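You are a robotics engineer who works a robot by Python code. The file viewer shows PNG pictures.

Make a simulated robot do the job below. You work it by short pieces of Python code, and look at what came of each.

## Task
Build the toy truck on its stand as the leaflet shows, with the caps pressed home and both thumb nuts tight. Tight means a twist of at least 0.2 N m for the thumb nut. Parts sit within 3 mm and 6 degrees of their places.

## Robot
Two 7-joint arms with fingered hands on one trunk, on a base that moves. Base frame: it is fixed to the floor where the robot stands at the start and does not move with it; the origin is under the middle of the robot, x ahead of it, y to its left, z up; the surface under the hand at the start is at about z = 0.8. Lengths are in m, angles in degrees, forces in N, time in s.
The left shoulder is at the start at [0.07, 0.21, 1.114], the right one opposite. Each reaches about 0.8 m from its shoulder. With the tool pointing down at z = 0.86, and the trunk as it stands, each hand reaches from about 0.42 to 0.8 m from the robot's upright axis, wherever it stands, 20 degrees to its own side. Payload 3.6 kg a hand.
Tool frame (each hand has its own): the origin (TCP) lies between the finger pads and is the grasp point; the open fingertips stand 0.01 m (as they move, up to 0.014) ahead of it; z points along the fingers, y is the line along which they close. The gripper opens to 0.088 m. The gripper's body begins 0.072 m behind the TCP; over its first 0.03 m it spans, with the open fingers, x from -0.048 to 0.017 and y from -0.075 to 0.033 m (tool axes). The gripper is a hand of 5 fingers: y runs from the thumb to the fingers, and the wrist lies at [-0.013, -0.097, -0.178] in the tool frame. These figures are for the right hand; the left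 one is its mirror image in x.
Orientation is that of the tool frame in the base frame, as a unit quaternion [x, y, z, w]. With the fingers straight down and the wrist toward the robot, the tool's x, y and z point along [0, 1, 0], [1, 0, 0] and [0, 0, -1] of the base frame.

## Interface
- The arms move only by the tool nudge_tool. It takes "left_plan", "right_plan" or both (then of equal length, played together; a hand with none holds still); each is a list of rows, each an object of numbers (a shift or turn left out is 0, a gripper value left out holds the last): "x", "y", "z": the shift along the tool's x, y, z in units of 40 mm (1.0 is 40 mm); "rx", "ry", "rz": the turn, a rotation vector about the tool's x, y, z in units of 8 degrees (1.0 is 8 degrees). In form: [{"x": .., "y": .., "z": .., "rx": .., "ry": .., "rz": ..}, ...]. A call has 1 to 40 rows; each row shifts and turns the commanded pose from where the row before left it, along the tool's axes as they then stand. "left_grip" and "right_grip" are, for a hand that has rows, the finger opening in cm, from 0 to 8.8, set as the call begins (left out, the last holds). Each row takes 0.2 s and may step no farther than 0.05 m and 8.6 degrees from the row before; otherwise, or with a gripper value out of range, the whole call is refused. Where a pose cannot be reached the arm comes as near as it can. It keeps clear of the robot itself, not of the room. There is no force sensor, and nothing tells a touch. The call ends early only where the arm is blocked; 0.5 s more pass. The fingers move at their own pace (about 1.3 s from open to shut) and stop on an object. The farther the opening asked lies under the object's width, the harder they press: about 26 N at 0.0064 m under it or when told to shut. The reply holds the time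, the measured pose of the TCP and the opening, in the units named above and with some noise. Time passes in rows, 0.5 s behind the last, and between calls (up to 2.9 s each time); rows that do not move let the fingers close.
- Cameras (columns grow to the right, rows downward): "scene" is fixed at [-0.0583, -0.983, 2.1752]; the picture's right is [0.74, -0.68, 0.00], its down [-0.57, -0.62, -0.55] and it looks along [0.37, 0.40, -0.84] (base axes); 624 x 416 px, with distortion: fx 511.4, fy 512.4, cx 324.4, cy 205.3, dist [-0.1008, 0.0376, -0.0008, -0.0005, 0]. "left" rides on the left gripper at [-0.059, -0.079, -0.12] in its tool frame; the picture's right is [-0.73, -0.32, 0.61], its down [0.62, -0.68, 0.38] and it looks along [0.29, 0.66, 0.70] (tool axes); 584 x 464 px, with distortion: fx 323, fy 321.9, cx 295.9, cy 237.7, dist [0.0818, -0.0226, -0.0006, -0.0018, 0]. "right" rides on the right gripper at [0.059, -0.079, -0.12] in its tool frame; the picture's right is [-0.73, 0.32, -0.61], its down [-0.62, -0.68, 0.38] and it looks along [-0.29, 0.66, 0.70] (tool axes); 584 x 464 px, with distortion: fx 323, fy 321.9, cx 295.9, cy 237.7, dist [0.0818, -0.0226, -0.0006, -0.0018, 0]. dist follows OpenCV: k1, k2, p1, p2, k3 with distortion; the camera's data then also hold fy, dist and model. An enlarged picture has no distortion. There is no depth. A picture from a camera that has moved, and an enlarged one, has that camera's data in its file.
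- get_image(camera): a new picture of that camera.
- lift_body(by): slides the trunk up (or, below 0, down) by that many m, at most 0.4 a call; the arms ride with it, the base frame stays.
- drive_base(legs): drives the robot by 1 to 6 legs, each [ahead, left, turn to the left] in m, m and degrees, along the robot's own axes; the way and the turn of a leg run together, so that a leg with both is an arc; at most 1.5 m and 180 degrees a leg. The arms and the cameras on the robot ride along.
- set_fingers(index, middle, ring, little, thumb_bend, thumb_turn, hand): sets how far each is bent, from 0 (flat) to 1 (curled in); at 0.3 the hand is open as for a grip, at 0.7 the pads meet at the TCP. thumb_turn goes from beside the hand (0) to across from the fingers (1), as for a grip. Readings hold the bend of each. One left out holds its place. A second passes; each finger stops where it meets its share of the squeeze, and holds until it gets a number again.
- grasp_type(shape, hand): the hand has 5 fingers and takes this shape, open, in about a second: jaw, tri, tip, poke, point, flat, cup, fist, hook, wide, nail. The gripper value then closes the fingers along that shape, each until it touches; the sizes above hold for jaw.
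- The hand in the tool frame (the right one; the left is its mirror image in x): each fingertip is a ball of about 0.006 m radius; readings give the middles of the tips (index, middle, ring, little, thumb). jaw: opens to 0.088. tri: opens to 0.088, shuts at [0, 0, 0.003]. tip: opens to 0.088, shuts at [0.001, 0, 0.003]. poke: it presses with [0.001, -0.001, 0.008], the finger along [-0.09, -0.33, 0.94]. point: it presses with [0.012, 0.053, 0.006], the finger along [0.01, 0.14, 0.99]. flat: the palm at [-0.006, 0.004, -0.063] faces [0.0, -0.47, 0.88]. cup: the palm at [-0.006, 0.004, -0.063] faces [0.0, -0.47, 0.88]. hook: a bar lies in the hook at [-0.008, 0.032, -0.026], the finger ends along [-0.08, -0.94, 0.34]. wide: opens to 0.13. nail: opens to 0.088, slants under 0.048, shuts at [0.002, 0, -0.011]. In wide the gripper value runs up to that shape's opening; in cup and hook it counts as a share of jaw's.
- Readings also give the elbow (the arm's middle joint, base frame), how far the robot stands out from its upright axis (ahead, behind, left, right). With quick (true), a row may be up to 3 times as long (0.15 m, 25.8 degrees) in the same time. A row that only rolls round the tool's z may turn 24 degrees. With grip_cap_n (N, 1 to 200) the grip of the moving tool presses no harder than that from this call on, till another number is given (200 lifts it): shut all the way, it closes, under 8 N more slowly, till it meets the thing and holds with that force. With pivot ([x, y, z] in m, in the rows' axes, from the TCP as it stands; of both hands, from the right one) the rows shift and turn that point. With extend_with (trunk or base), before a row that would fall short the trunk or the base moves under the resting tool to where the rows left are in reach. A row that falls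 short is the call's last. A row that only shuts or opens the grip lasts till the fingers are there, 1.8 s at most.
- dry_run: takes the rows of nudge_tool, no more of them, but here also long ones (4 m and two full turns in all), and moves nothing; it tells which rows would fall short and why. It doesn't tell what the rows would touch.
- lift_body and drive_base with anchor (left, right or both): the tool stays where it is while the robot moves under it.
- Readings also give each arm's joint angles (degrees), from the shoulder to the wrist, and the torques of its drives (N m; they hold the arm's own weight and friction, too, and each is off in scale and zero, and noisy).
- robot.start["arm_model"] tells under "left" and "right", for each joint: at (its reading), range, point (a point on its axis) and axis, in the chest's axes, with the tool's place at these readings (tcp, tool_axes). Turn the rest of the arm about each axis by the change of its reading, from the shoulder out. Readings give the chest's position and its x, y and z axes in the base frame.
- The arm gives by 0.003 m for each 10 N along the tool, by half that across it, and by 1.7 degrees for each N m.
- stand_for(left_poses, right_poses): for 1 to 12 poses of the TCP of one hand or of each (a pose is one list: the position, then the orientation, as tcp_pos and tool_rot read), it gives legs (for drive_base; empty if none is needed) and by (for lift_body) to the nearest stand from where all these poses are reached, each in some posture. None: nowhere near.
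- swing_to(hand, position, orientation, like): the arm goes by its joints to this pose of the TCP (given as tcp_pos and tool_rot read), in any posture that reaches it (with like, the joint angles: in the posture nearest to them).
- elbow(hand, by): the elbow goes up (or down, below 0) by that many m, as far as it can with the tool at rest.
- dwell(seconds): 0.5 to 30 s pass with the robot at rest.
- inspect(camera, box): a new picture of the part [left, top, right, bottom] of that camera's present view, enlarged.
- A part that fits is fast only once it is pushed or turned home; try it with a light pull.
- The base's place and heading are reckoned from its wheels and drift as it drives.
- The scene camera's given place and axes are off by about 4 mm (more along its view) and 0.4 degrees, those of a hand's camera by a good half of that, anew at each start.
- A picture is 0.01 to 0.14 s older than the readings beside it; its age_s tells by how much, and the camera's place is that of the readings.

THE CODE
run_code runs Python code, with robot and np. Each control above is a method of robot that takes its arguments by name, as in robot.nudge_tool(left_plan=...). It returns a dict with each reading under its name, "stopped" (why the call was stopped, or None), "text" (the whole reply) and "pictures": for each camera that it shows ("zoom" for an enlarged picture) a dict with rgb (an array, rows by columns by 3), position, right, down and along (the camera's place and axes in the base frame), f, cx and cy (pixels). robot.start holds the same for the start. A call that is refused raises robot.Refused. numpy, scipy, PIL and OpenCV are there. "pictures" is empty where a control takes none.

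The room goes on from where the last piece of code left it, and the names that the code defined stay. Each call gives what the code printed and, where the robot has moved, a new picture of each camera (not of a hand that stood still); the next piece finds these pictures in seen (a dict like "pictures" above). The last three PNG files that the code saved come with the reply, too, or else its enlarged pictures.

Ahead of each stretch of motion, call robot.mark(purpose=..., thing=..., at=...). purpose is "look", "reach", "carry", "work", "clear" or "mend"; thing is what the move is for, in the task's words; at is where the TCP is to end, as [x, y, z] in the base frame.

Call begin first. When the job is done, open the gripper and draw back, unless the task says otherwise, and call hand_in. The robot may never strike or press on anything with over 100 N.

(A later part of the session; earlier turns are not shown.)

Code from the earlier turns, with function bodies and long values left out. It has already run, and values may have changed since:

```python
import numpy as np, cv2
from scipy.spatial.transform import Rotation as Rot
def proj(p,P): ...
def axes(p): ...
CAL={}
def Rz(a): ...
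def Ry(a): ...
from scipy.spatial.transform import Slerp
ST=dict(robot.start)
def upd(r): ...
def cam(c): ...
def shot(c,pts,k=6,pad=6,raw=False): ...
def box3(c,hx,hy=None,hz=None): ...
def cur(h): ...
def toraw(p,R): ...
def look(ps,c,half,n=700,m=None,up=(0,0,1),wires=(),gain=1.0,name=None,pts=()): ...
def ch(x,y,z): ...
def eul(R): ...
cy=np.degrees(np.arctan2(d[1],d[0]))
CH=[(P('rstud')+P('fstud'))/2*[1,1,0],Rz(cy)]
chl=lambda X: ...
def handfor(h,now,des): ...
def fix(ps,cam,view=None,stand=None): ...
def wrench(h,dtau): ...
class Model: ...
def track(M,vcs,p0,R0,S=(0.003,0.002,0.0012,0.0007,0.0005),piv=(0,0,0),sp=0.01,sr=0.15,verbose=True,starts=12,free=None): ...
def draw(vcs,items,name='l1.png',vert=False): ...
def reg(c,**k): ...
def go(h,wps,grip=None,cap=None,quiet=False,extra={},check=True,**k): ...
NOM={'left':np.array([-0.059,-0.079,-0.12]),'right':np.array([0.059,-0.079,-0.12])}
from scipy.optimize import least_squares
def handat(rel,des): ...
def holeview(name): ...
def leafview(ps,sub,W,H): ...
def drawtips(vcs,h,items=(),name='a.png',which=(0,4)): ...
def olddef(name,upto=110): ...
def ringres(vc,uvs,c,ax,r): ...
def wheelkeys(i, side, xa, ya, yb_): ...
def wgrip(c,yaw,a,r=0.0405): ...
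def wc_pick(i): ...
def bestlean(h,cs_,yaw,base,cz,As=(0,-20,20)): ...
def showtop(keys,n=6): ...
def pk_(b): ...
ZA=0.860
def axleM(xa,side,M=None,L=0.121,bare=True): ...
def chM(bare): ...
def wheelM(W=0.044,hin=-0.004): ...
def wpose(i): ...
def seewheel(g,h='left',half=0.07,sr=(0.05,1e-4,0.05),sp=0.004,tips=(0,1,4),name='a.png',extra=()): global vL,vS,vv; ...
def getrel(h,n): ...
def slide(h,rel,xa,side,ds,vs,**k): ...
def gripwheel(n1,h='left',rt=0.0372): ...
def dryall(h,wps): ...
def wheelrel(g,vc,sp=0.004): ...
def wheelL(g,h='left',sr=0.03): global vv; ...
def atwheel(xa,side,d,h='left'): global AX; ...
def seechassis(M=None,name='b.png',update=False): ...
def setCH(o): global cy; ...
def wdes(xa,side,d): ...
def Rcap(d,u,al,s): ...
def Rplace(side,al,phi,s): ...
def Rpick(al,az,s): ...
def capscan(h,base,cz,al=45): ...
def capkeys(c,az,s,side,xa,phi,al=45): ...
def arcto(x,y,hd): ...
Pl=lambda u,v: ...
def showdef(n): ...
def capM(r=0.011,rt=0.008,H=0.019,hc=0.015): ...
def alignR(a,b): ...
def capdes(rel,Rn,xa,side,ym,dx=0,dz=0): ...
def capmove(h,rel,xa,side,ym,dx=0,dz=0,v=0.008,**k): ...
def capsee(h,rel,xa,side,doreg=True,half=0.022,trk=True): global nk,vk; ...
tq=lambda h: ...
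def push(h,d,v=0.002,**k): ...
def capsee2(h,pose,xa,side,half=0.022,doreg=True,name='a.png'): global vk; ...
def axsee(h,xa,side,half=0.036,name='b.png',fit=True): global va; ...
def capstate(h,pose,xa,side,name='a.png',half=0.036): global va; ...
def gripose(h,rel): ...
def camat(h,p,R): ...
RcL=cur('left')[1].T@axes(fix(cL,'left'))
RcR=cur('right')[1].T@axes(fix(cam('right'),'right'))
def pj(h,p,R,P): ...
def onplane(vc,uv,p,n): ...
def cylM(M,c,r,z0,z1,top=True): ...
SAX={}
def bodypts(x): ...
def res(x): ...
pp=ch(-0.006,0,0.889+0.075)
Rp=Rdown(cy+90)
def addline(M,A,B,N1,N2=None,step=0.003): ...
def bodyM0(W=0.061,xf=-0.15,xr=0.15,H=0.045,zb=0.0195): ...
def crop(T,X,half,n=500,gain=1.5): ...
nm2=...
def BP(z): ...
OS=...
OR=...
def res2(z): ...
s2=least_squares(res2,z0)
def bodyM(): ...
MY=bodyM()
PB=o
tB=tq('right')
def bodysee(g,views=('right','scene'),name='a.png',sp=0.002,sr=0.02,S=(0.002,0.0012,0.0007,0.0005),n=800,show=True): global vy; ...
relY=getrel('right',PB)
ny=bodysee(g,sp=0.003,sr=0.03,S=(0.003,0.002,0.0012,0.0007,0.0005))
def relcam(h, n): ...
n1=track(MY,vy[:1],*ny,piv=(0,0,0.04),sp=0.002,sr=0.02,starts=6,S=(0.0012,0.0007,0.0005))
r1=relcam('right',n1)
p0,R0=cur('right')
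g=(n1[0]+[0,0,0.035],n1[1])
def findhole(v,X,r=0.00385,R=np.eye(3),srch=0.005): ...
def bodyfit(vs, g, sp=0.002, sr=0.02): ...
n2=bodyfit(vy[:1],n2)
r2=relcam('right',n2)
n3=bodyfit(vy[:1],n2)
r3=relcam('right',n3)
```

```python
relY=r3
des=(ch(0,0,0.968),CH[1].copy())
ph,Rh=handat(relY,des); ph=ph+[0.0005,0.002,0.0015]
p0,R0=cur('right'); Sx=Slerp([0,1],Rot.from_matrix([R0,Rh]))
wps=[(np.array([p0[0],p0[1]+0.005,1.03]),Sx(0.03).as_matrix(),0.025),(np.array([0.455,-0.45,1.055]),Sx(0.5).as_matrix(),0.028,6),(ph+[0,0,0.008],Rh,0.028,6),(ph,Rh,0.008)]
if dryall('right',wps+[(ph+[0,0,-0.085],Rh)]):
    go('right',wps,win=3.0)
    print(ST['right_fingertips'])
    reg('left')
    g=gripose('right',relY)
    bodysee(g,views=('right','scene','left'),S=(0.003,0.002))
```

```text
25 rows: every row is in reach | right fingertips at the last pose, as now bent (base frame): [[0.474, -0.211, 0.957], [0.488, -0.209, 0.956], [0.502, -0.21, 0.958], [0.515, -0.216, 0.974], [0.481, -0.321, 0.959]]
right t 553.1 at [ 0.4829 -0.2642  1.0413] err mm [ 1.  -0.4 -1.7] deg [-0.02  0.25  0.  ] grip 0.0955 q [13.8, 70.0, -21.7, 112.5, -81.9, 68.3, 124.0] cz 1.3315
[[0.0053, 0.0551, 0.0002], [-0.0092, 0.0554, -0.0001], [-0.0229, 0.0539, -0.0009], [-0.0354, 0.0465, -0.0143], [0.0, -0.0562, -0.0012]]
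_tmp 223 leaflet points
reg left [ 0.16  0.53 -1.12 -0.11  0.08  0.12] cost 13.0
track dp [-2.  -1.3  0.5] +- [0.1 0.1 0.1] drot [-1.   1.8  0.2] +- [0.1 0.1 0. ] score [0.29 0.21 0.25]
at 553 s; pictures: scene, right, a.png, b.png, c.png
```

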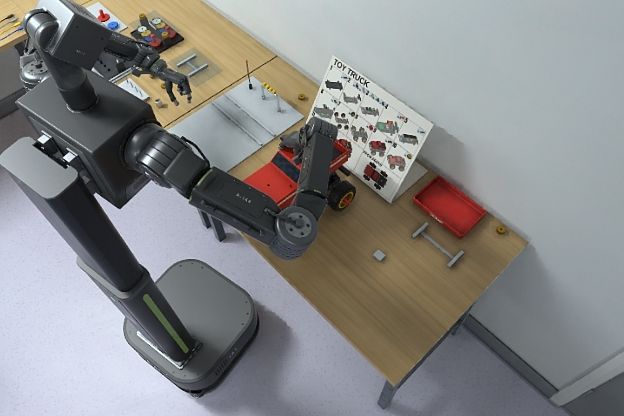

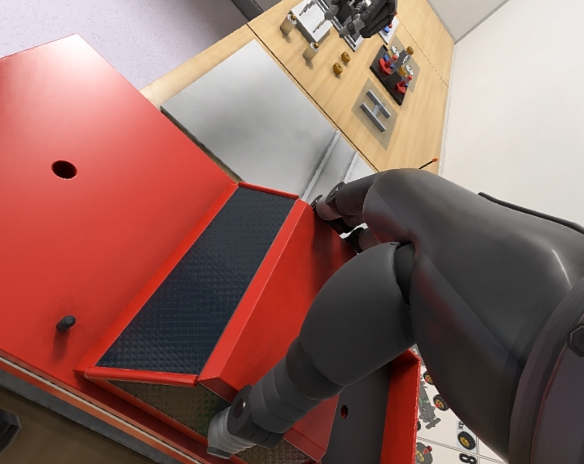

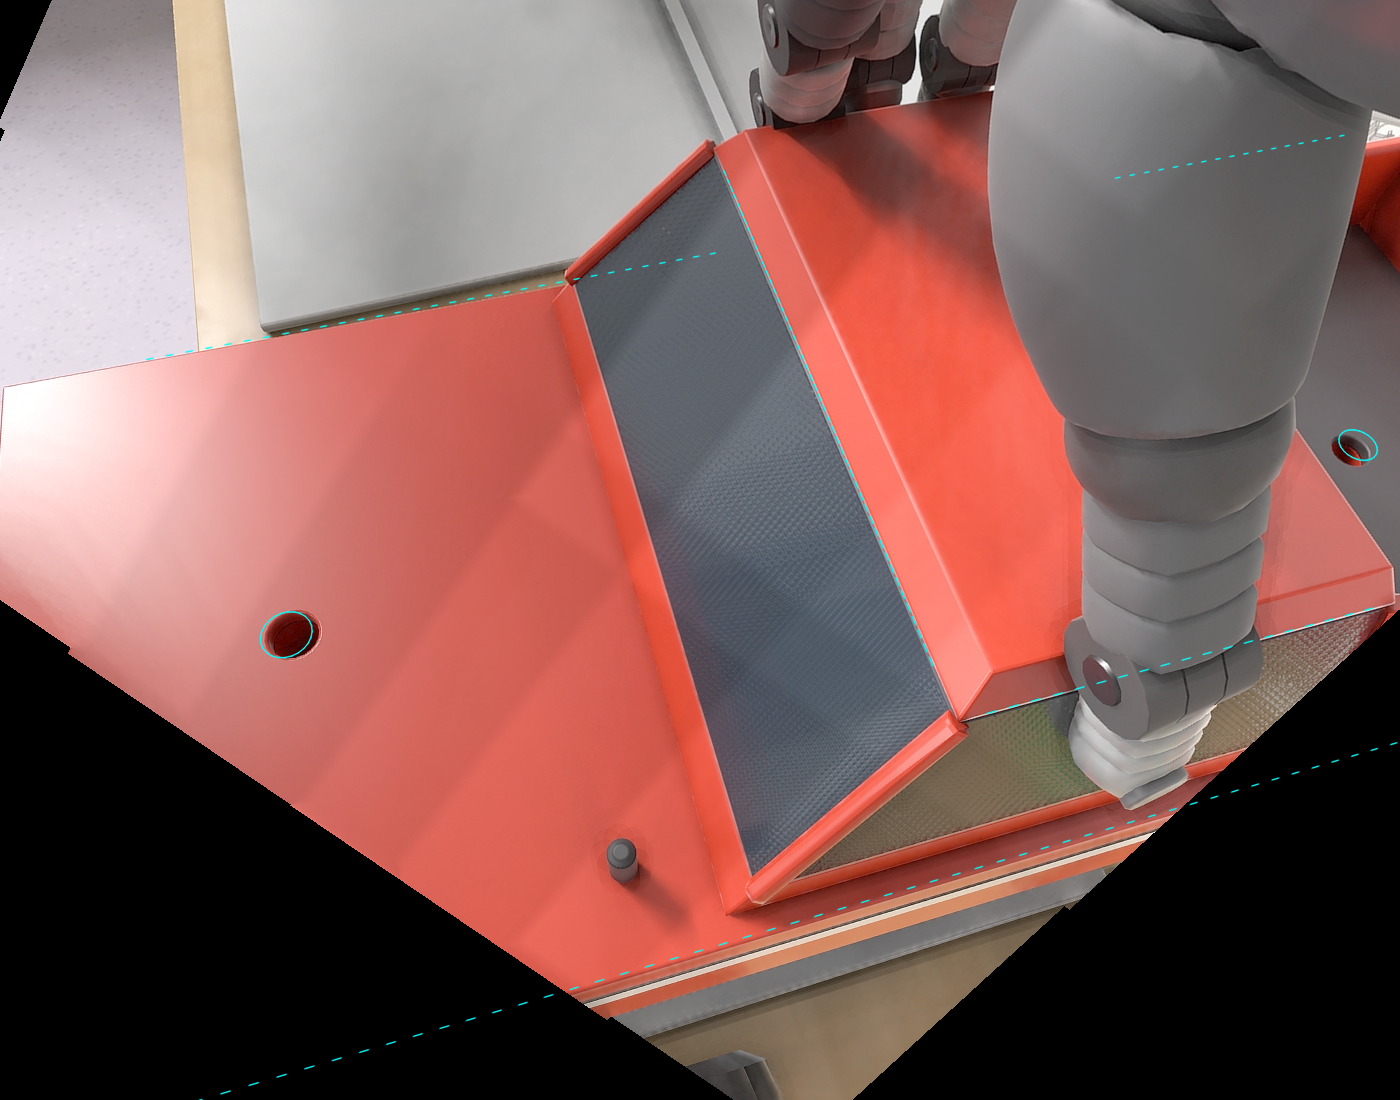

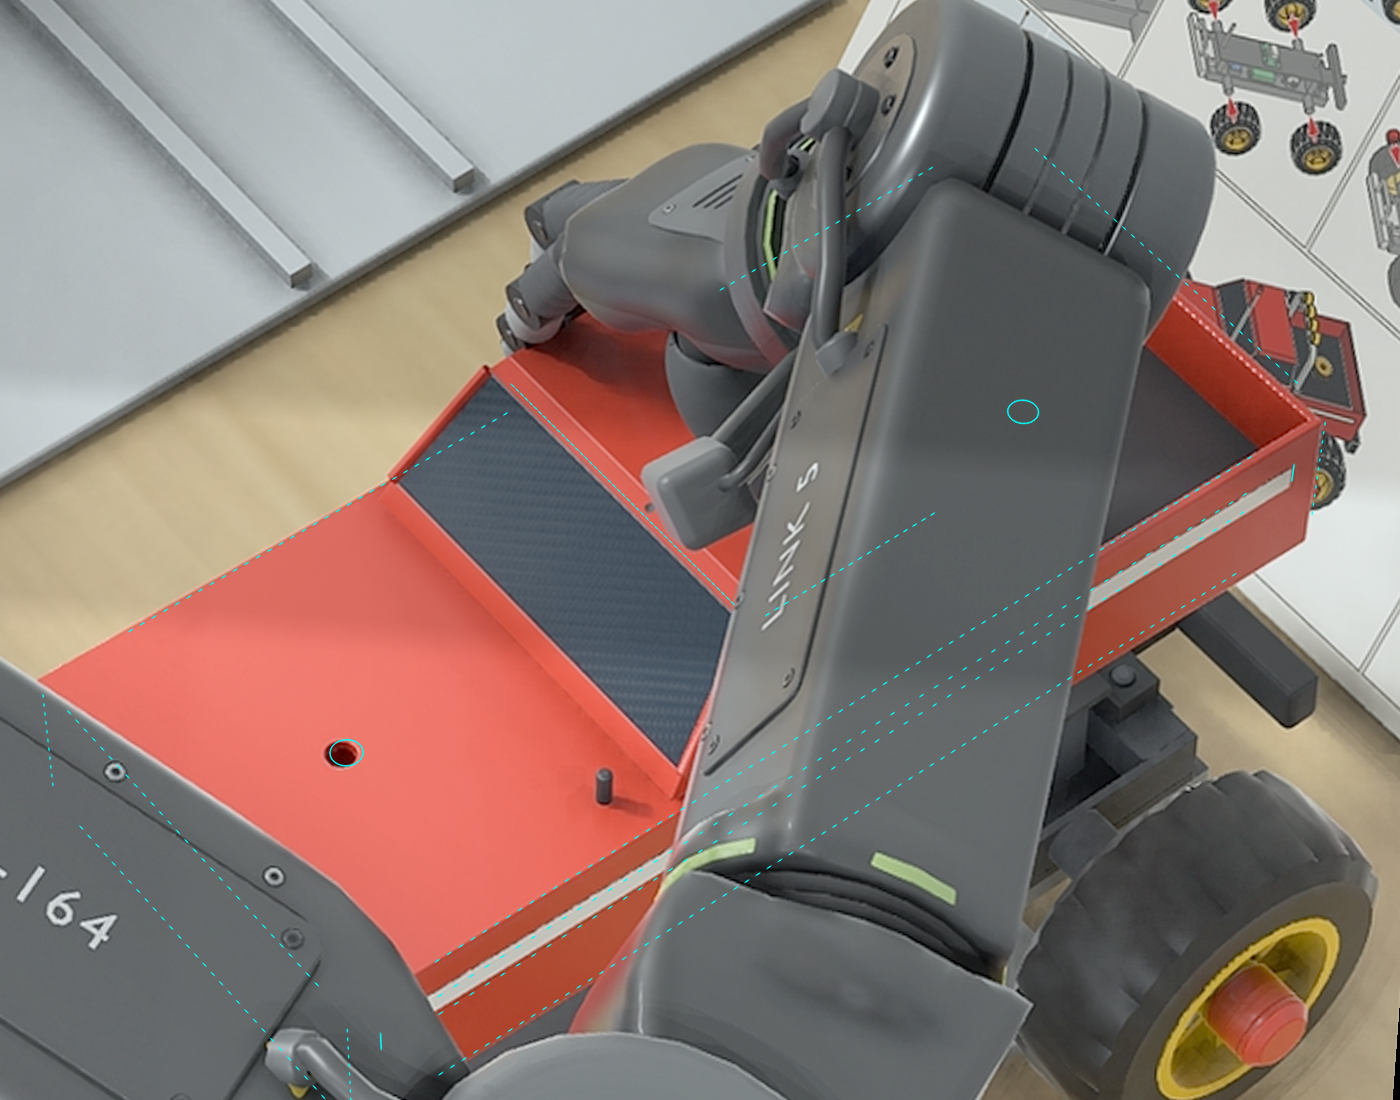

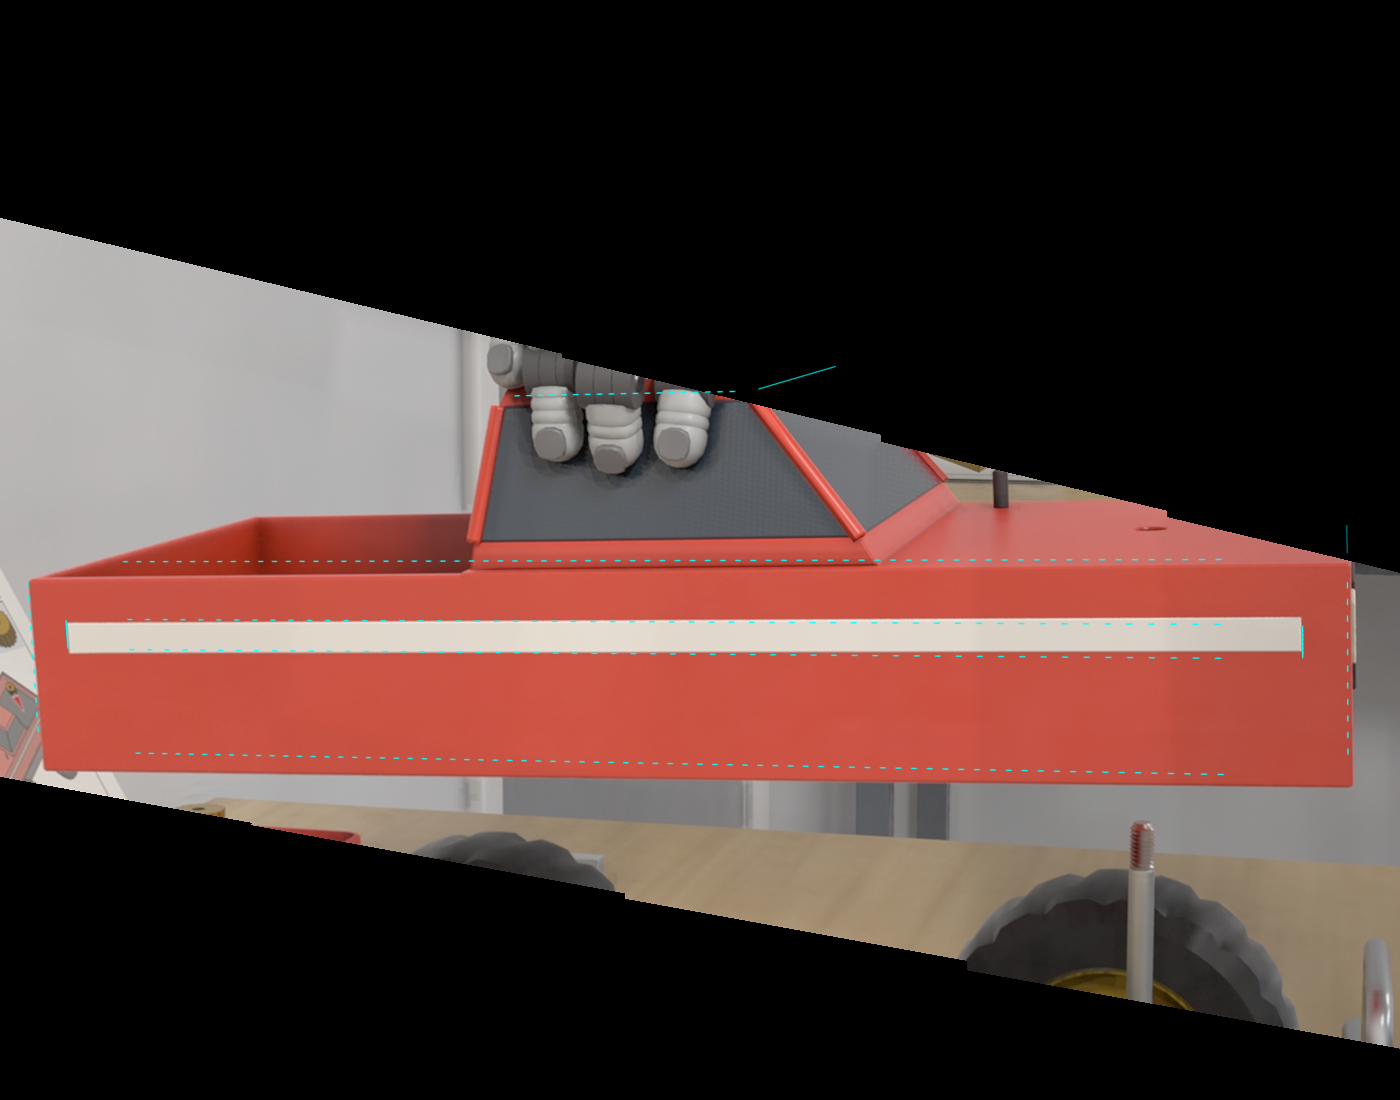

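```python
vy1=list(vy)
def BP3(z):
    P_=BP(z[:len(nm2)]); d=dict(zip(nm2,z)); g=d.get; so=z[len(nm2)]
    for k,xs,zs in(('s0t','sx0','sz1'),('s0b','sx0','sz0'),('s1t','sx1','sz1'),('s1b','sx1','sz0')):
        P_[k]=(g(xs),-g('W')-so,g(zs)); P_[k+'f']=(g(xs),g('W')+so,g(zs))
    P_['ffb']=(g('xf'),g('W'),0); P_['ab']=(g('ax'),g('ay'),g('H')); return P_
O2L=[('rf',(29,580)),('rfb',(45,769)),('ff',(1352,562)),('ffb',(1353,787)),('s1tf',(67,623)),('s1bf',(69,653)),('s0tf',(1302,617)),('s0bf',(1303,651)),('h1',(1151,528)),('ab',(1001,506)),('rn',(258,517)),('bff',(877,564))]
O2S=[('h1',(343,753)),('at',(603,773)),('rn',(1323,422)),('rnb',(1305,540)),('s1t',(1291,466)),('s1b',(1290,483)),('gff',(492,373)),('tff',(523,350))]
O2R=[('h1',(293,634)),('h2',(1351,450)),('ff',(4,388)),('gff',(716,150)),('gfn',(959,721)),('tff',(747,130)),('tfn',(992,673)),('at',(622,853)),('bfn',(727,913)),('bff',(553,300)),('grn',(1394,604)),('trn',(1389,568))]
n0=len(nm2); y0=np.r_[s2.x,0.0008,np.zeros(6),np.zeros(6)]
def pose2(z): return g[0]+z[n0+1:n0+4],Rot.from_rotvec(z[n0+4:n0+7]).as_matrix()@g[1]
def res3(z):
    P_=BP3(z); p_=np.array([z[0],z[1],0.7993]); R_=Rz(z[2]); o=[]
    def add(v,X,uv): o.extend((proj(v,X)-np.array(uv))*np.linalg.norm(X-v['position'])/v['f']*1e3)
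    for L,dd in((OS,np.zeros(3)),(OR,z[n0-3:n0])):
        for v,k,uv in L: add(v,p_+R_@np.array(P_[k])-dd,uv)
    p2_,R2_=pose2(z)
    for v,L in((vy1[2],O2L),(vy1[1],O2S)):
        for k,uv in L: add(v,p2_+R2_@np.array(P_[k]),uv)
    Rr=Rot.from_rotvec(z[-3:]).as_matrix(); c_=vy1[0]['position']
    for k,uv in O2R: add(vy1[0],c_+Rr@(p2_+R2_@np.array(P_[k])-z[-6:-3]-c_),uv)
    w=np.full(len(z),20.); w[2]=0.01; w[n0+4:n0+7]=1; w[-3:]=100
    return np.r_[o,(z-y0)*w]
s3=least_squares(res3,y0); BX=dict(zip(nm2,s3.x)); print({k:float(round(v,4)) for k,v in BX.items()},s3.x[n0],s3.x[-6:])
print(np.round(s3.fun[2*len(OS+OR):2*len(OS+OR+O2L+O2S+O2R)].reshape(-1,2),1).tolist())
ny=pose2(s3.x); print(np.round(chl(ny[0]),4),eul(CH[1].T@ny[1]),[np.round(chl(ny[0]+ny[1]@np.array([x,0,0])),4) for x in(-0.105,0.105)])
# chassis: rear cap and rim in the scene view, studs in the left view
Xa=ch(0.092,-0.118,ZA); v1=look(shot('scene',box3(Xa,0.036)),Xa,0.036,700,gain=1.2)
MRr=Model().ring((0.092,-0.1149,ZA-0.0003),0.031,1,-1,60).ring((0.092,-0.1149,ZA-0.0003),0.0266,1,-1,60).ring((0.092,-0.1278,ZA),0.008,1,-1,24).ring((0.092,-0.1248,ZA),0.011,1,-1,24)
o=track(MRr,[v1],*CH,piv=(0.092,-0.115,ZA),sp=[0.002,0.002,1e-4],sr=1e-3,starts=8,S=(0.0012,0.0007,0.0005))
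o_=track(Model().ring((0.092,-0.1149,ZA-0.0003),0.031,1,-1,60).ring((0.092,-0.1149,ZA-0.0003),0.0266,1,-1,60),[SAX[0.092]],*CH,piv=(0.092,-0.115,ZA),sp=[0.002,0.002,1e-4],sr=1e-3,starts=8,S=(0.0012,0.0007,0.0005))
draw([v1],[(MRr,*o)],'a.png')
Xs=ch(0,0,0.915); vL=look(shot('left',box3(Xs,0.15,0.02,0.05),k=6),Xs,0.16,1500,600,gain=1.4)
MSt=Model().tube((-0.105,0,0.895),(-0.105,0,0.936),0.003,14).tube((0.105,0,0.895),(0.105,0,0.911),0.003,8)
draw([vL],[(MSt,*CH)],'b.png')
```

```text
{'x0': 0.428, 'y0': -0.6035, 'yaw': -89.2534, 'xf': -0.1498, 'xr': 0.1494, 'W': 0.0615, 'H': 0.046, 'zb': 0.021, 'gxf': -0.0235, 'gxr': 0.035, 'gw': 0.0498, 'gz': 0.082, 'txf': -0.0192, 'txr': 0.0328, 'tw': 0.0467, 'tz': 0.0874, 'bxf': -0.0516, 'bw': 0.0578, 'sx0': -0.1402, 'sx1': 0.1403, 'sz0': 0.0282, 'sz1': 0.0352, 'ax': -0.0639, 'ay': -0.0479, 'az': 0.0557, 'px': 0.0559, 'py': 0.0439, 'pz': 0.0327, 'dx': -0.0019, 'dy': 0.0002, 'dz': -0.0001} 0.0006102104231366871 [-0.001   0.0006  0.0006  0.0024 -0.0029  0.0028]
[[0.1, -0.6], [0.0, 0.2], [-0.5, 0.1], [-0.0, -0.5], [-0.1, 0.1], [0.0, -0.1], [-0.0, -0.2], [-0.1, -0.3], [-0.4, 0.1], [-0.1, 0.3], [-1.1, -0.6], [-0.1, 0.3], [-0.2, 0.2], [0.5, 0.0], [-0.1, -0.2], [-0.1, 0.3], [0.4, 0.5], [-0.0, 0.9], [-0.1, -0.7], [-2.2, 1.1], [-0.0, 0.2], [0.0, 0.1], [-0.1, -0.0], [-0.1, -0.2], [-0.1, 0.1], [0.5, -0.2], [0.4, -0.3], [-0.3, -0.2], [-0.1, 0.2], [0.3, 0.4], [-0.3, 0.0], [0.0, -0.2]]
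[-0.0025 -0.0014  0.9662] [-1.18  2.46 -0.05] [array([-0.1074, -0.0013,  0.9707]), array([ 0.1024, -0.0015,  0.9616])]
track dp [-0.2 -0.   0. ] +- [0.2 0.1 0.2] drot [-0. -0.  0.] +- [0.1 0.1 0.1] score [0.67]
track dp [-0.3  0.2  0. ] +- [0.2 0.1 0.2] drot [-0. -0. -0.] +- [0.1 0.1 0.1] score [0.76]
at 553 s; pictures: a.png, b.png
```

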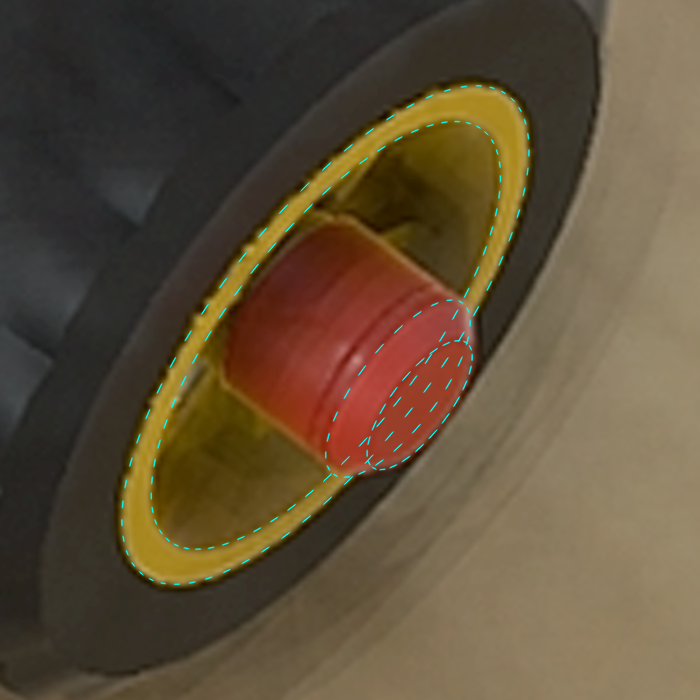

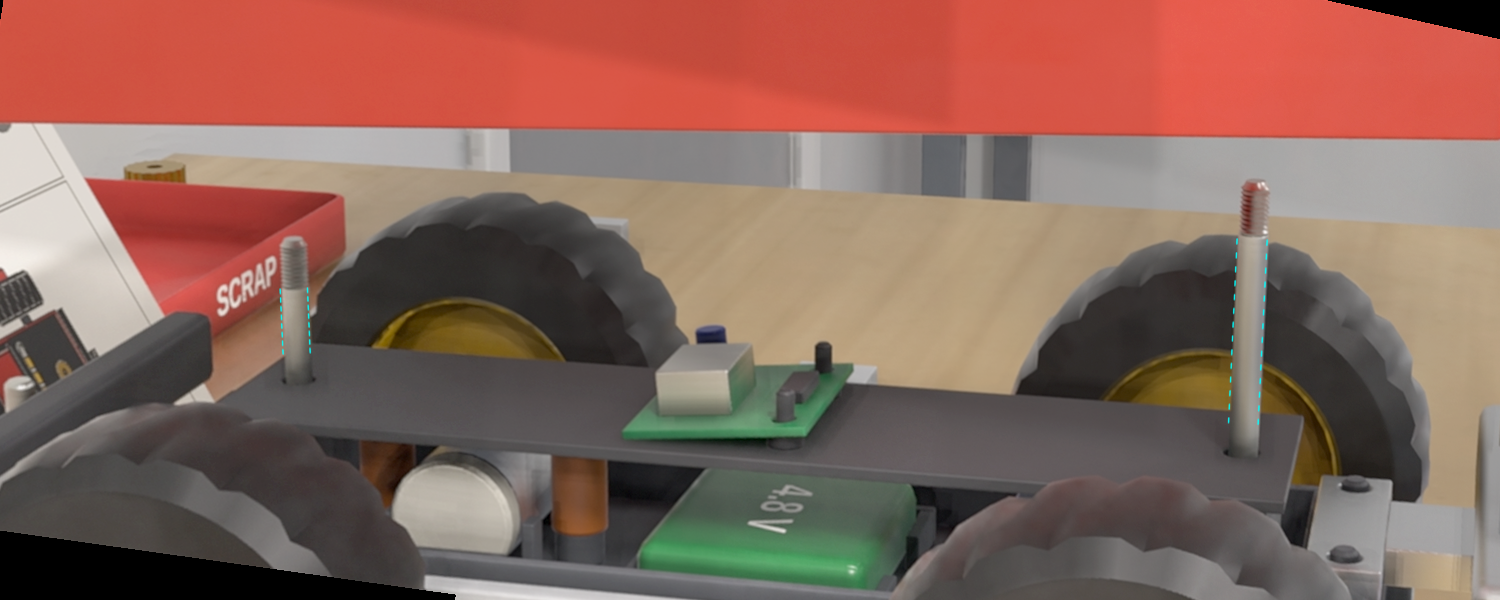

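```python
setCH((ch(-0.0002,-0.00095,0),Rz(cy+0.47)))
def bodyM():
    g=BX.get; W=0.0614;H=0.046;L=0.1497
    M=Model().box(-L,L,-W,W,0,H,step=0.004)
    M.ring((-0.105,0,H),0.00385,2,1,32).ring((0.105,0,0.021),0.00385,2,1,32)
    for s in(-1,1):
        for z in(0.0282,0.0352): addline(M,(-0.14,s*(W+0.0006),z),(0.14,s*(W+0.0006),z),(0,s,0),step=0.005)
        for x in(-0.1402,0.1402): addline(M,(x,s*(W+0.0006),0.0282),(x,s*(W+0.0006),0.0352),(0,s,0),step=0.0007)
        addline(M,(-0.0235,s*0.0498,0.082),(0.035,s*0.0498,0.082),(0,s,0.25),(0,s*0.85,0.5))
    addline(M,(-0.0235,-0.048,0.082),(-0.0235,0.048,0.082),(-0.8,0,0.6),step=0.002)
    addline(M,(0.035,-0.048,0.082),(0.035,0.048,0.082),(1,0,0.25),step=0.002)
    A=np.array
    M.boxes=[(A([-L,-W,0]),A([0.042,W,H])),(A([-0.022,-0.049,0.04]),A([0.034,0.049,0.081])),(A([-0.019,-0.046,0.04]),A([0.032,0.046,0.087])),(A([-0.036,-0.053,0.04]),A([0.038,0.053,0.064])),(A([0.04,-W,0]),A([L,W,0.020])),(A([0.1463,-W,0]),A([L,W,H]))]
    for s in(-1,1): M.boxes.append((A([0.04,s*0.0597-0.0017,0]),A([L,s*0.0597+0.0017,H])))
    return M
MY=bodyM()
def bodyfit(vs,g,sp=0.002,sr=0.02,pits=(0,-1,1,-2,2)):
    obs=[]
    for v in vs:
        for Xl in((-0.105,0,0.046),(0.105,0,0.021)):
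            X=g[0]+g[1]@np.array(Xl); uv=proj(v,X)
            if 15<uv[0]<v['n']-15 and 15<uv[1]<v['m']-15:
                u2,s=findhole(v,X,R=g[1])
                if s>0.45: obs.append((v,u2,Xl))
    best=None
    for pit in pits:
        R=g[1]@Ry(pit); p=g[0]+g[1]@np.array([0,0,0.07])-R@np.array([0,0,0.07])
        o=track(MY,vs,p,R,piv=(0,0,0.07),sp=sp,sr=sr,starts=2,S=(0.002,0.0012,0.0007,0.0005),verbose=False)
        e=sum(min(3,np.linalg.norm(proj(v,o[0]+o[1]@np.array(Xl))-uv)*np.linalg.norm(o[0]+o[1]@np.array(Xl)-v['position'])/v['f']*1e3)**2 for v,uv,Xl in obs)
        if best is None or e<best[0]: best=(e,o)
    print('holes',len(obs),'err mm %.2f'%np.sqrt(best[0]/max(1,len(obs)))); return best[1]
def bodyviews(g):
    global vy
    vy=[]; reg('left')
    for c in('right','scene','left'):
        X=g[0]+g[1]@np.array([-0.035 if c=='right' else 0,0,0.04]); half=0.125 if c=='right' else 0.17
        pts_=np.array([[a,b,z] for a in(-0.155,0.155) for b in(-0.066,0.066) for z in(-0.04,0.088)])@g[1].T+g[0]
        vy.append(look(shot(c,pts_,k=3 if c=='right' else 6),X,half,1400,1000 if c!='left' else 700,gain=1.5))
def bodypose(g,new=True):
    if new: bodyviews(g)
    a=bodyfit(vy[:1],g)
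    b=track(MY,vy[1:],g[0]+g[1]@[0,0,0.04]-a[1]@[0,0,0.04],a[1],piv=(0,0,0.04),sp=0.003,sr=[0.002,0.006,0.006],starts=14,S=(0.003,0.002,0.0012,0.0007,0.0005))
    draw(vy[:1],[(MY,*a)],'c.png'); draw(vy[1:2],[(MY,*b)],'b.png'); draw(vy[2:],[(MY,*b),(MSt,*CH)],'a.png')
    print('right only',eul(CH[1].T@a[1]),'rel',np.round(relcam('right',a)[0],4),eul(relcam('right',a)[1]),'t',ST.get('time',ST.get('t')))
    print('body',eul(CH[1].T@b[1]),'tube mouths',[np.round(chl(b[0]+b[1]@np.array([x,0,0])),4).tolist() for x in(-0.105,0.105)]); return b
ny=bodypose(ny,new=False)
```

```text
CH [ 0.4838 -0.2672  0.    ] 1.2259541942182324
holes 2 err mm 0.50
track dp [-0.3  0.4 -0.5] +- [0.1 0.1 0.1] drot [ 0.2 -0.1 -0.4] +- [0.1 0.  0. ] score [0.34 0.64]
right only [-1.    2.48 -0.25] rel [ 0.0018 -0.0012  0.0752] [ 179.9    -3.46 -179.44] t 553.1
body [-0.77  2.38 -0.6 ] tube mouths [[-0.1074, 0.0014, 0.97], [0.1024, -0.0008, 0.9613]]
at 553 s; pictures: c.png, b.png, a.png
```

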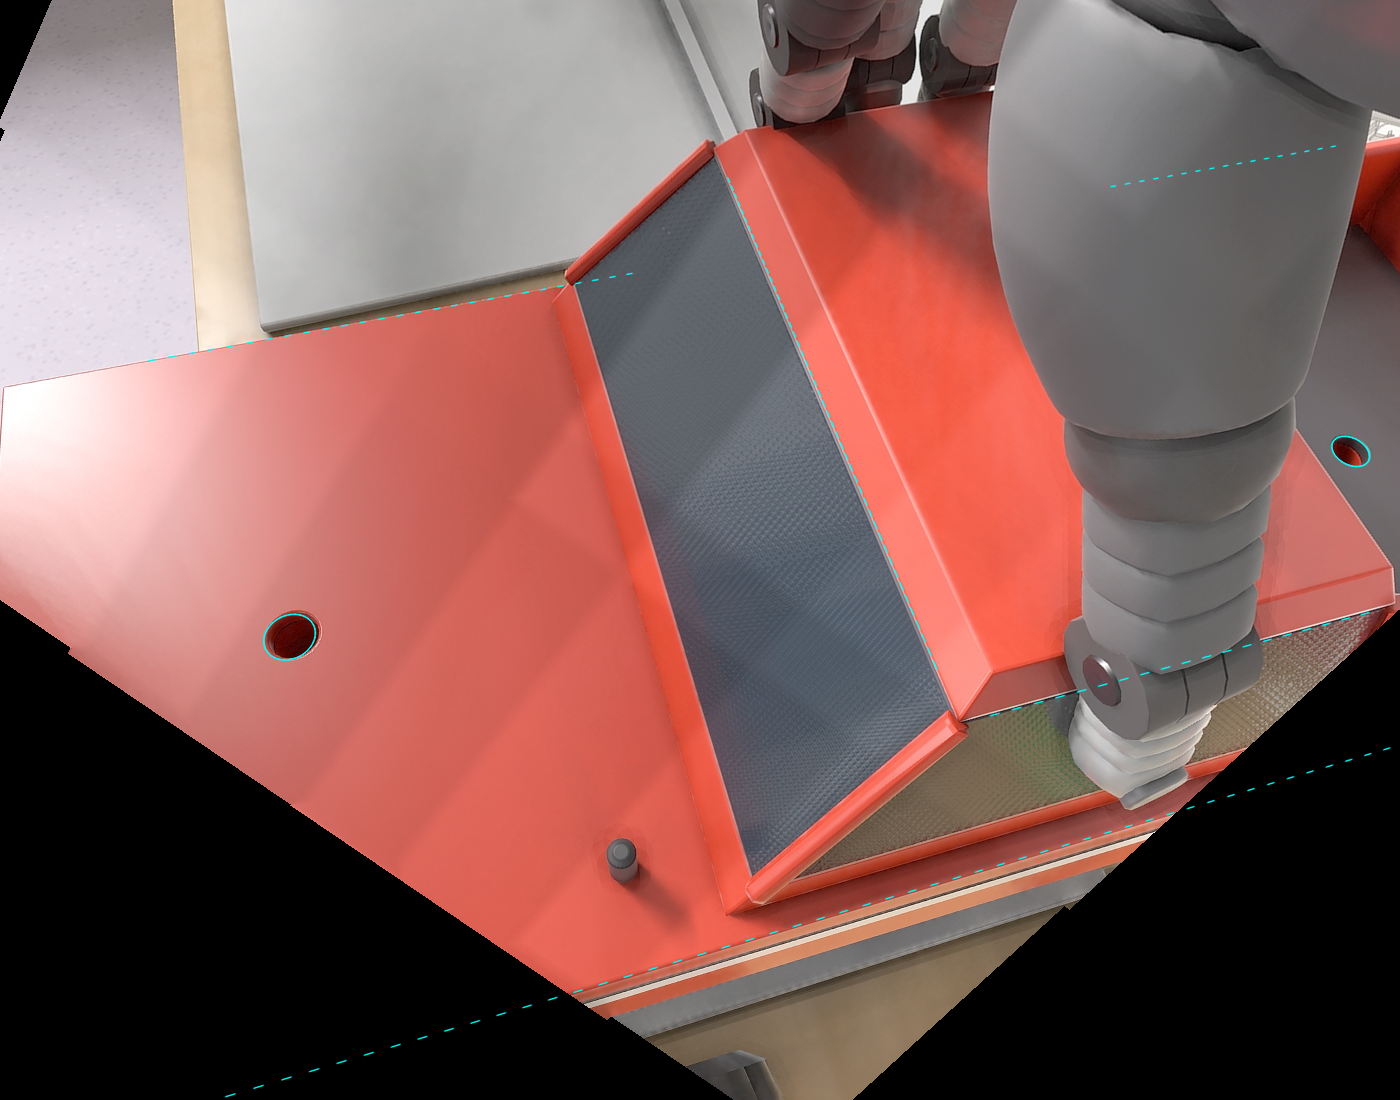

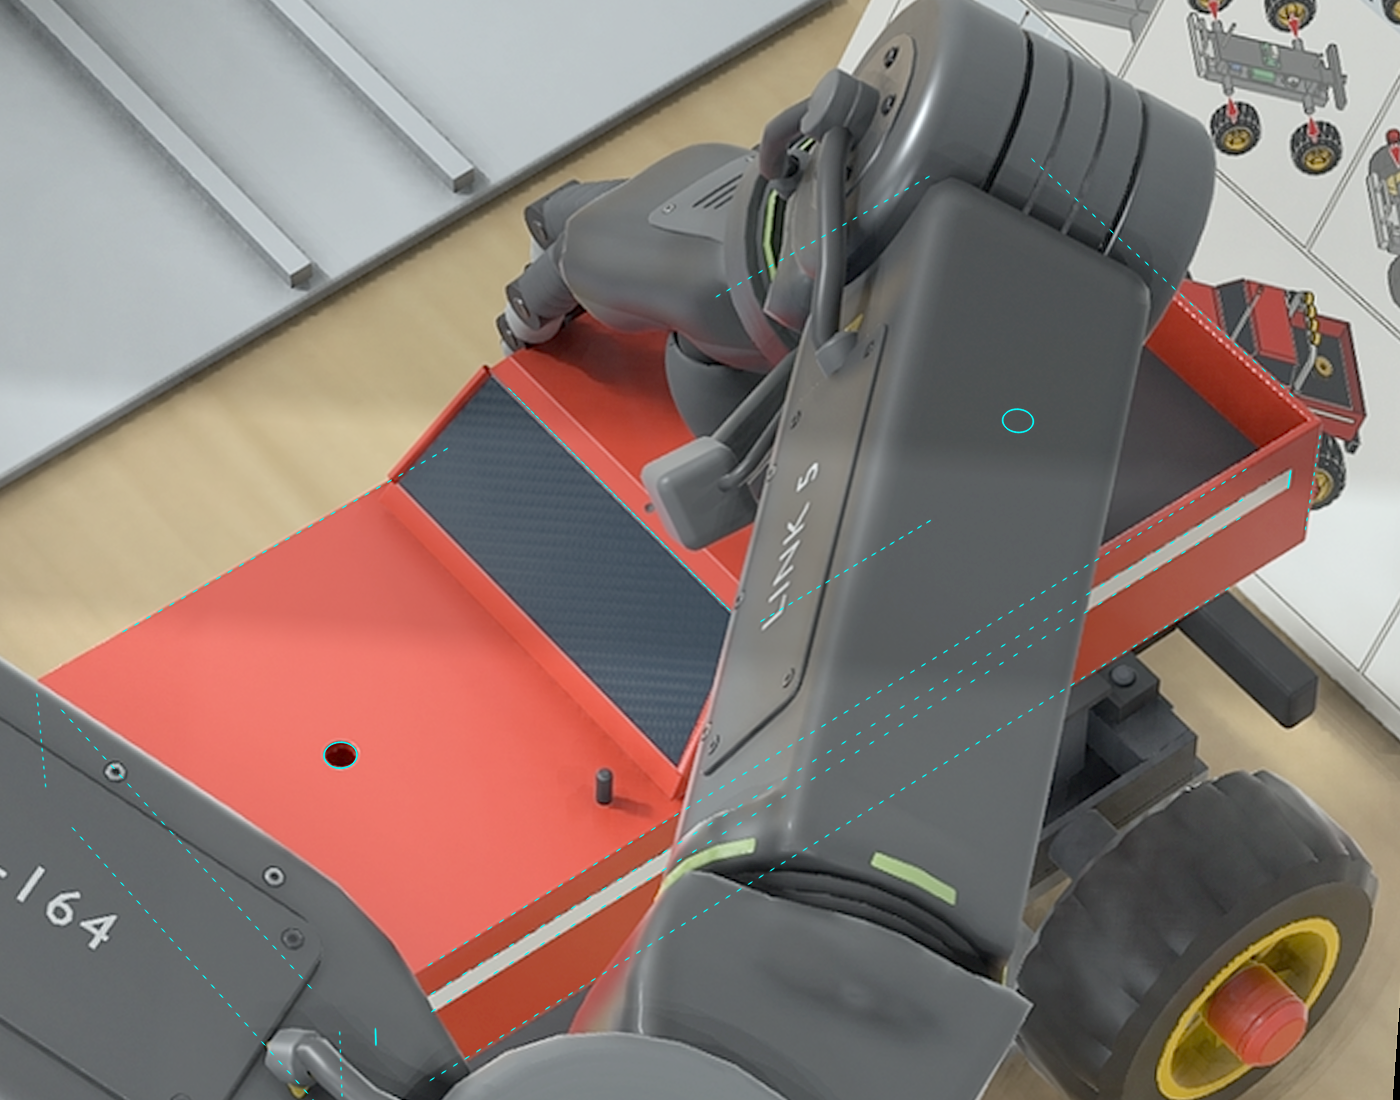

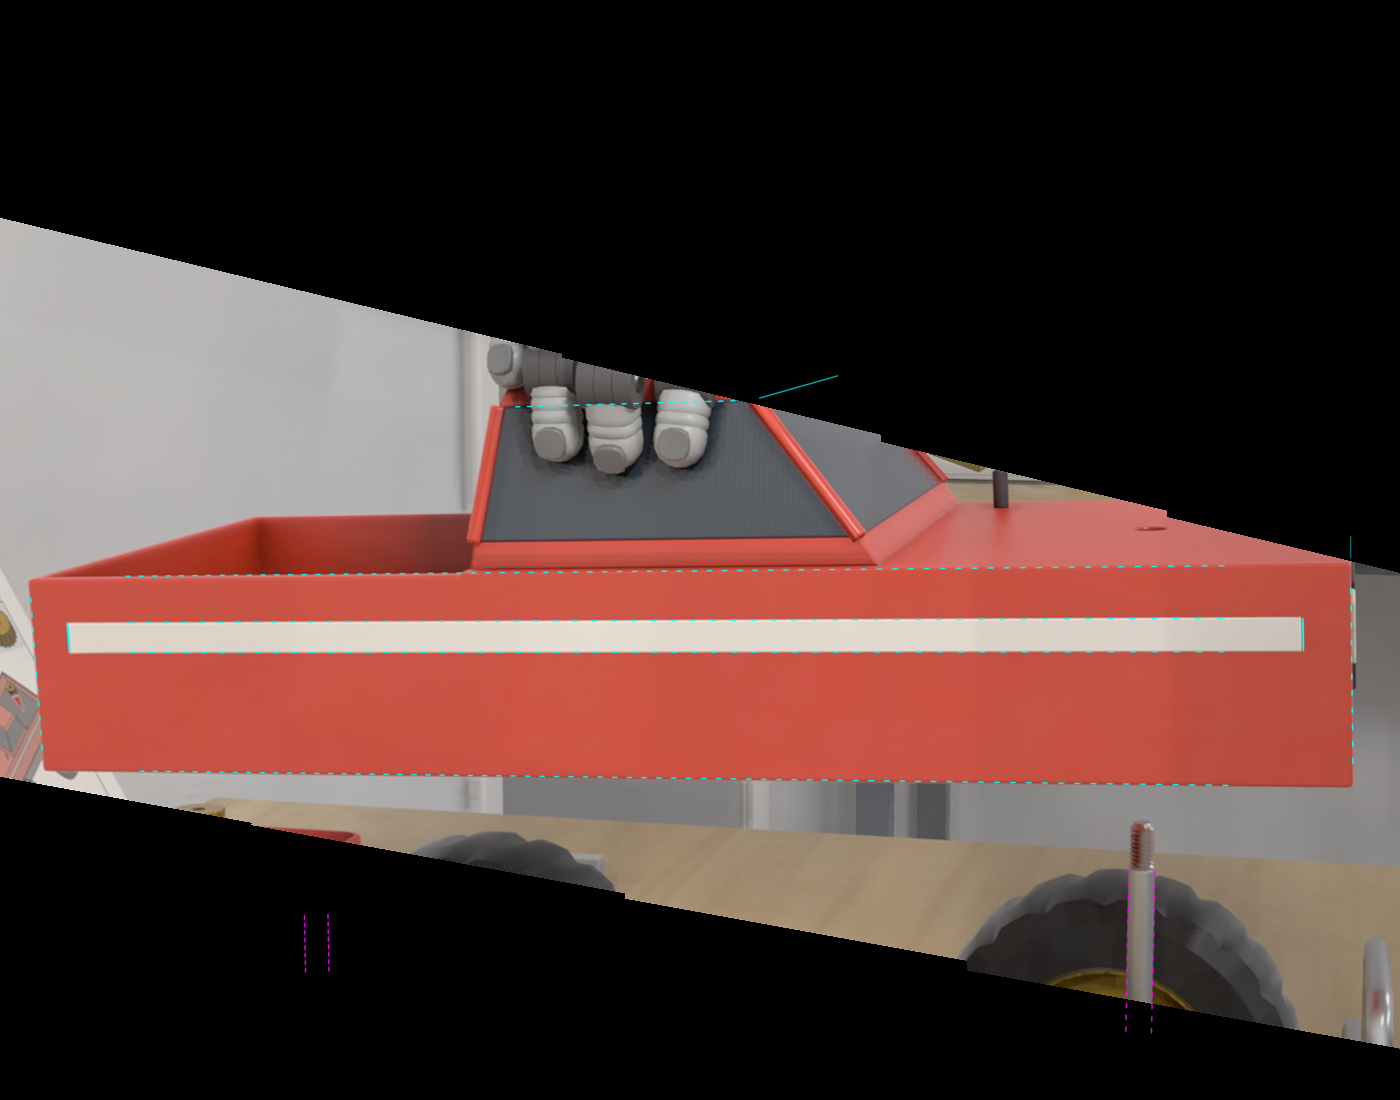

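```python
def crept(n,d):
    pv=np.array([0,0,0.072]); R=n[1]@Ry(d); return n[0]+n[1]@pv-R@pv,R
des=(ch(-0.0003,0,0.9515),CH[1]@Ry(-0.2))
ph,Rh=handfor('right',crept(ny,0.55),des)
go('right',[(ph,Rh,0.006,1.2)],win=1.0)
tY=tq('right')
ny=bodypose(des)
```

```text
right t 554.6 at [ 0.482  -0.264   1.0277] err mm [ 1.4  1.2 -1.1] deg [-0.1   0.17 -0.21] grip 0.096 q [9.9, 71.8, -21.9, 113.4, -82.3, 62.0, 120.2] cz 1.3319
_tmp 224 leaflet points
reg left [ 0.12  0.51 -1.06 -0.11  0.07  0.12] cost 12.4
holes 2 err mm 0.57
track dp [-0.7 -0.2 -0.1] +- [0.1 0.1 0.1] drot [-0.  -0.1 -0.2] +- [0.1 0.  0. ] score [0.32 0.7 ]
right only [-0.09  0.35 -0.93] rel [ 0.0039 -0.0008  0.0752] [-179.94   -4.61 -178.47] t 554.6
body [-0.11  0.29 -1.14] tube mouths [[-0.1063, 0.0018, 0.952], [0.1036, -0.0024, 0.9509]]
at 555 s; pictures: scene, right, c.png, b.png, a.png
```

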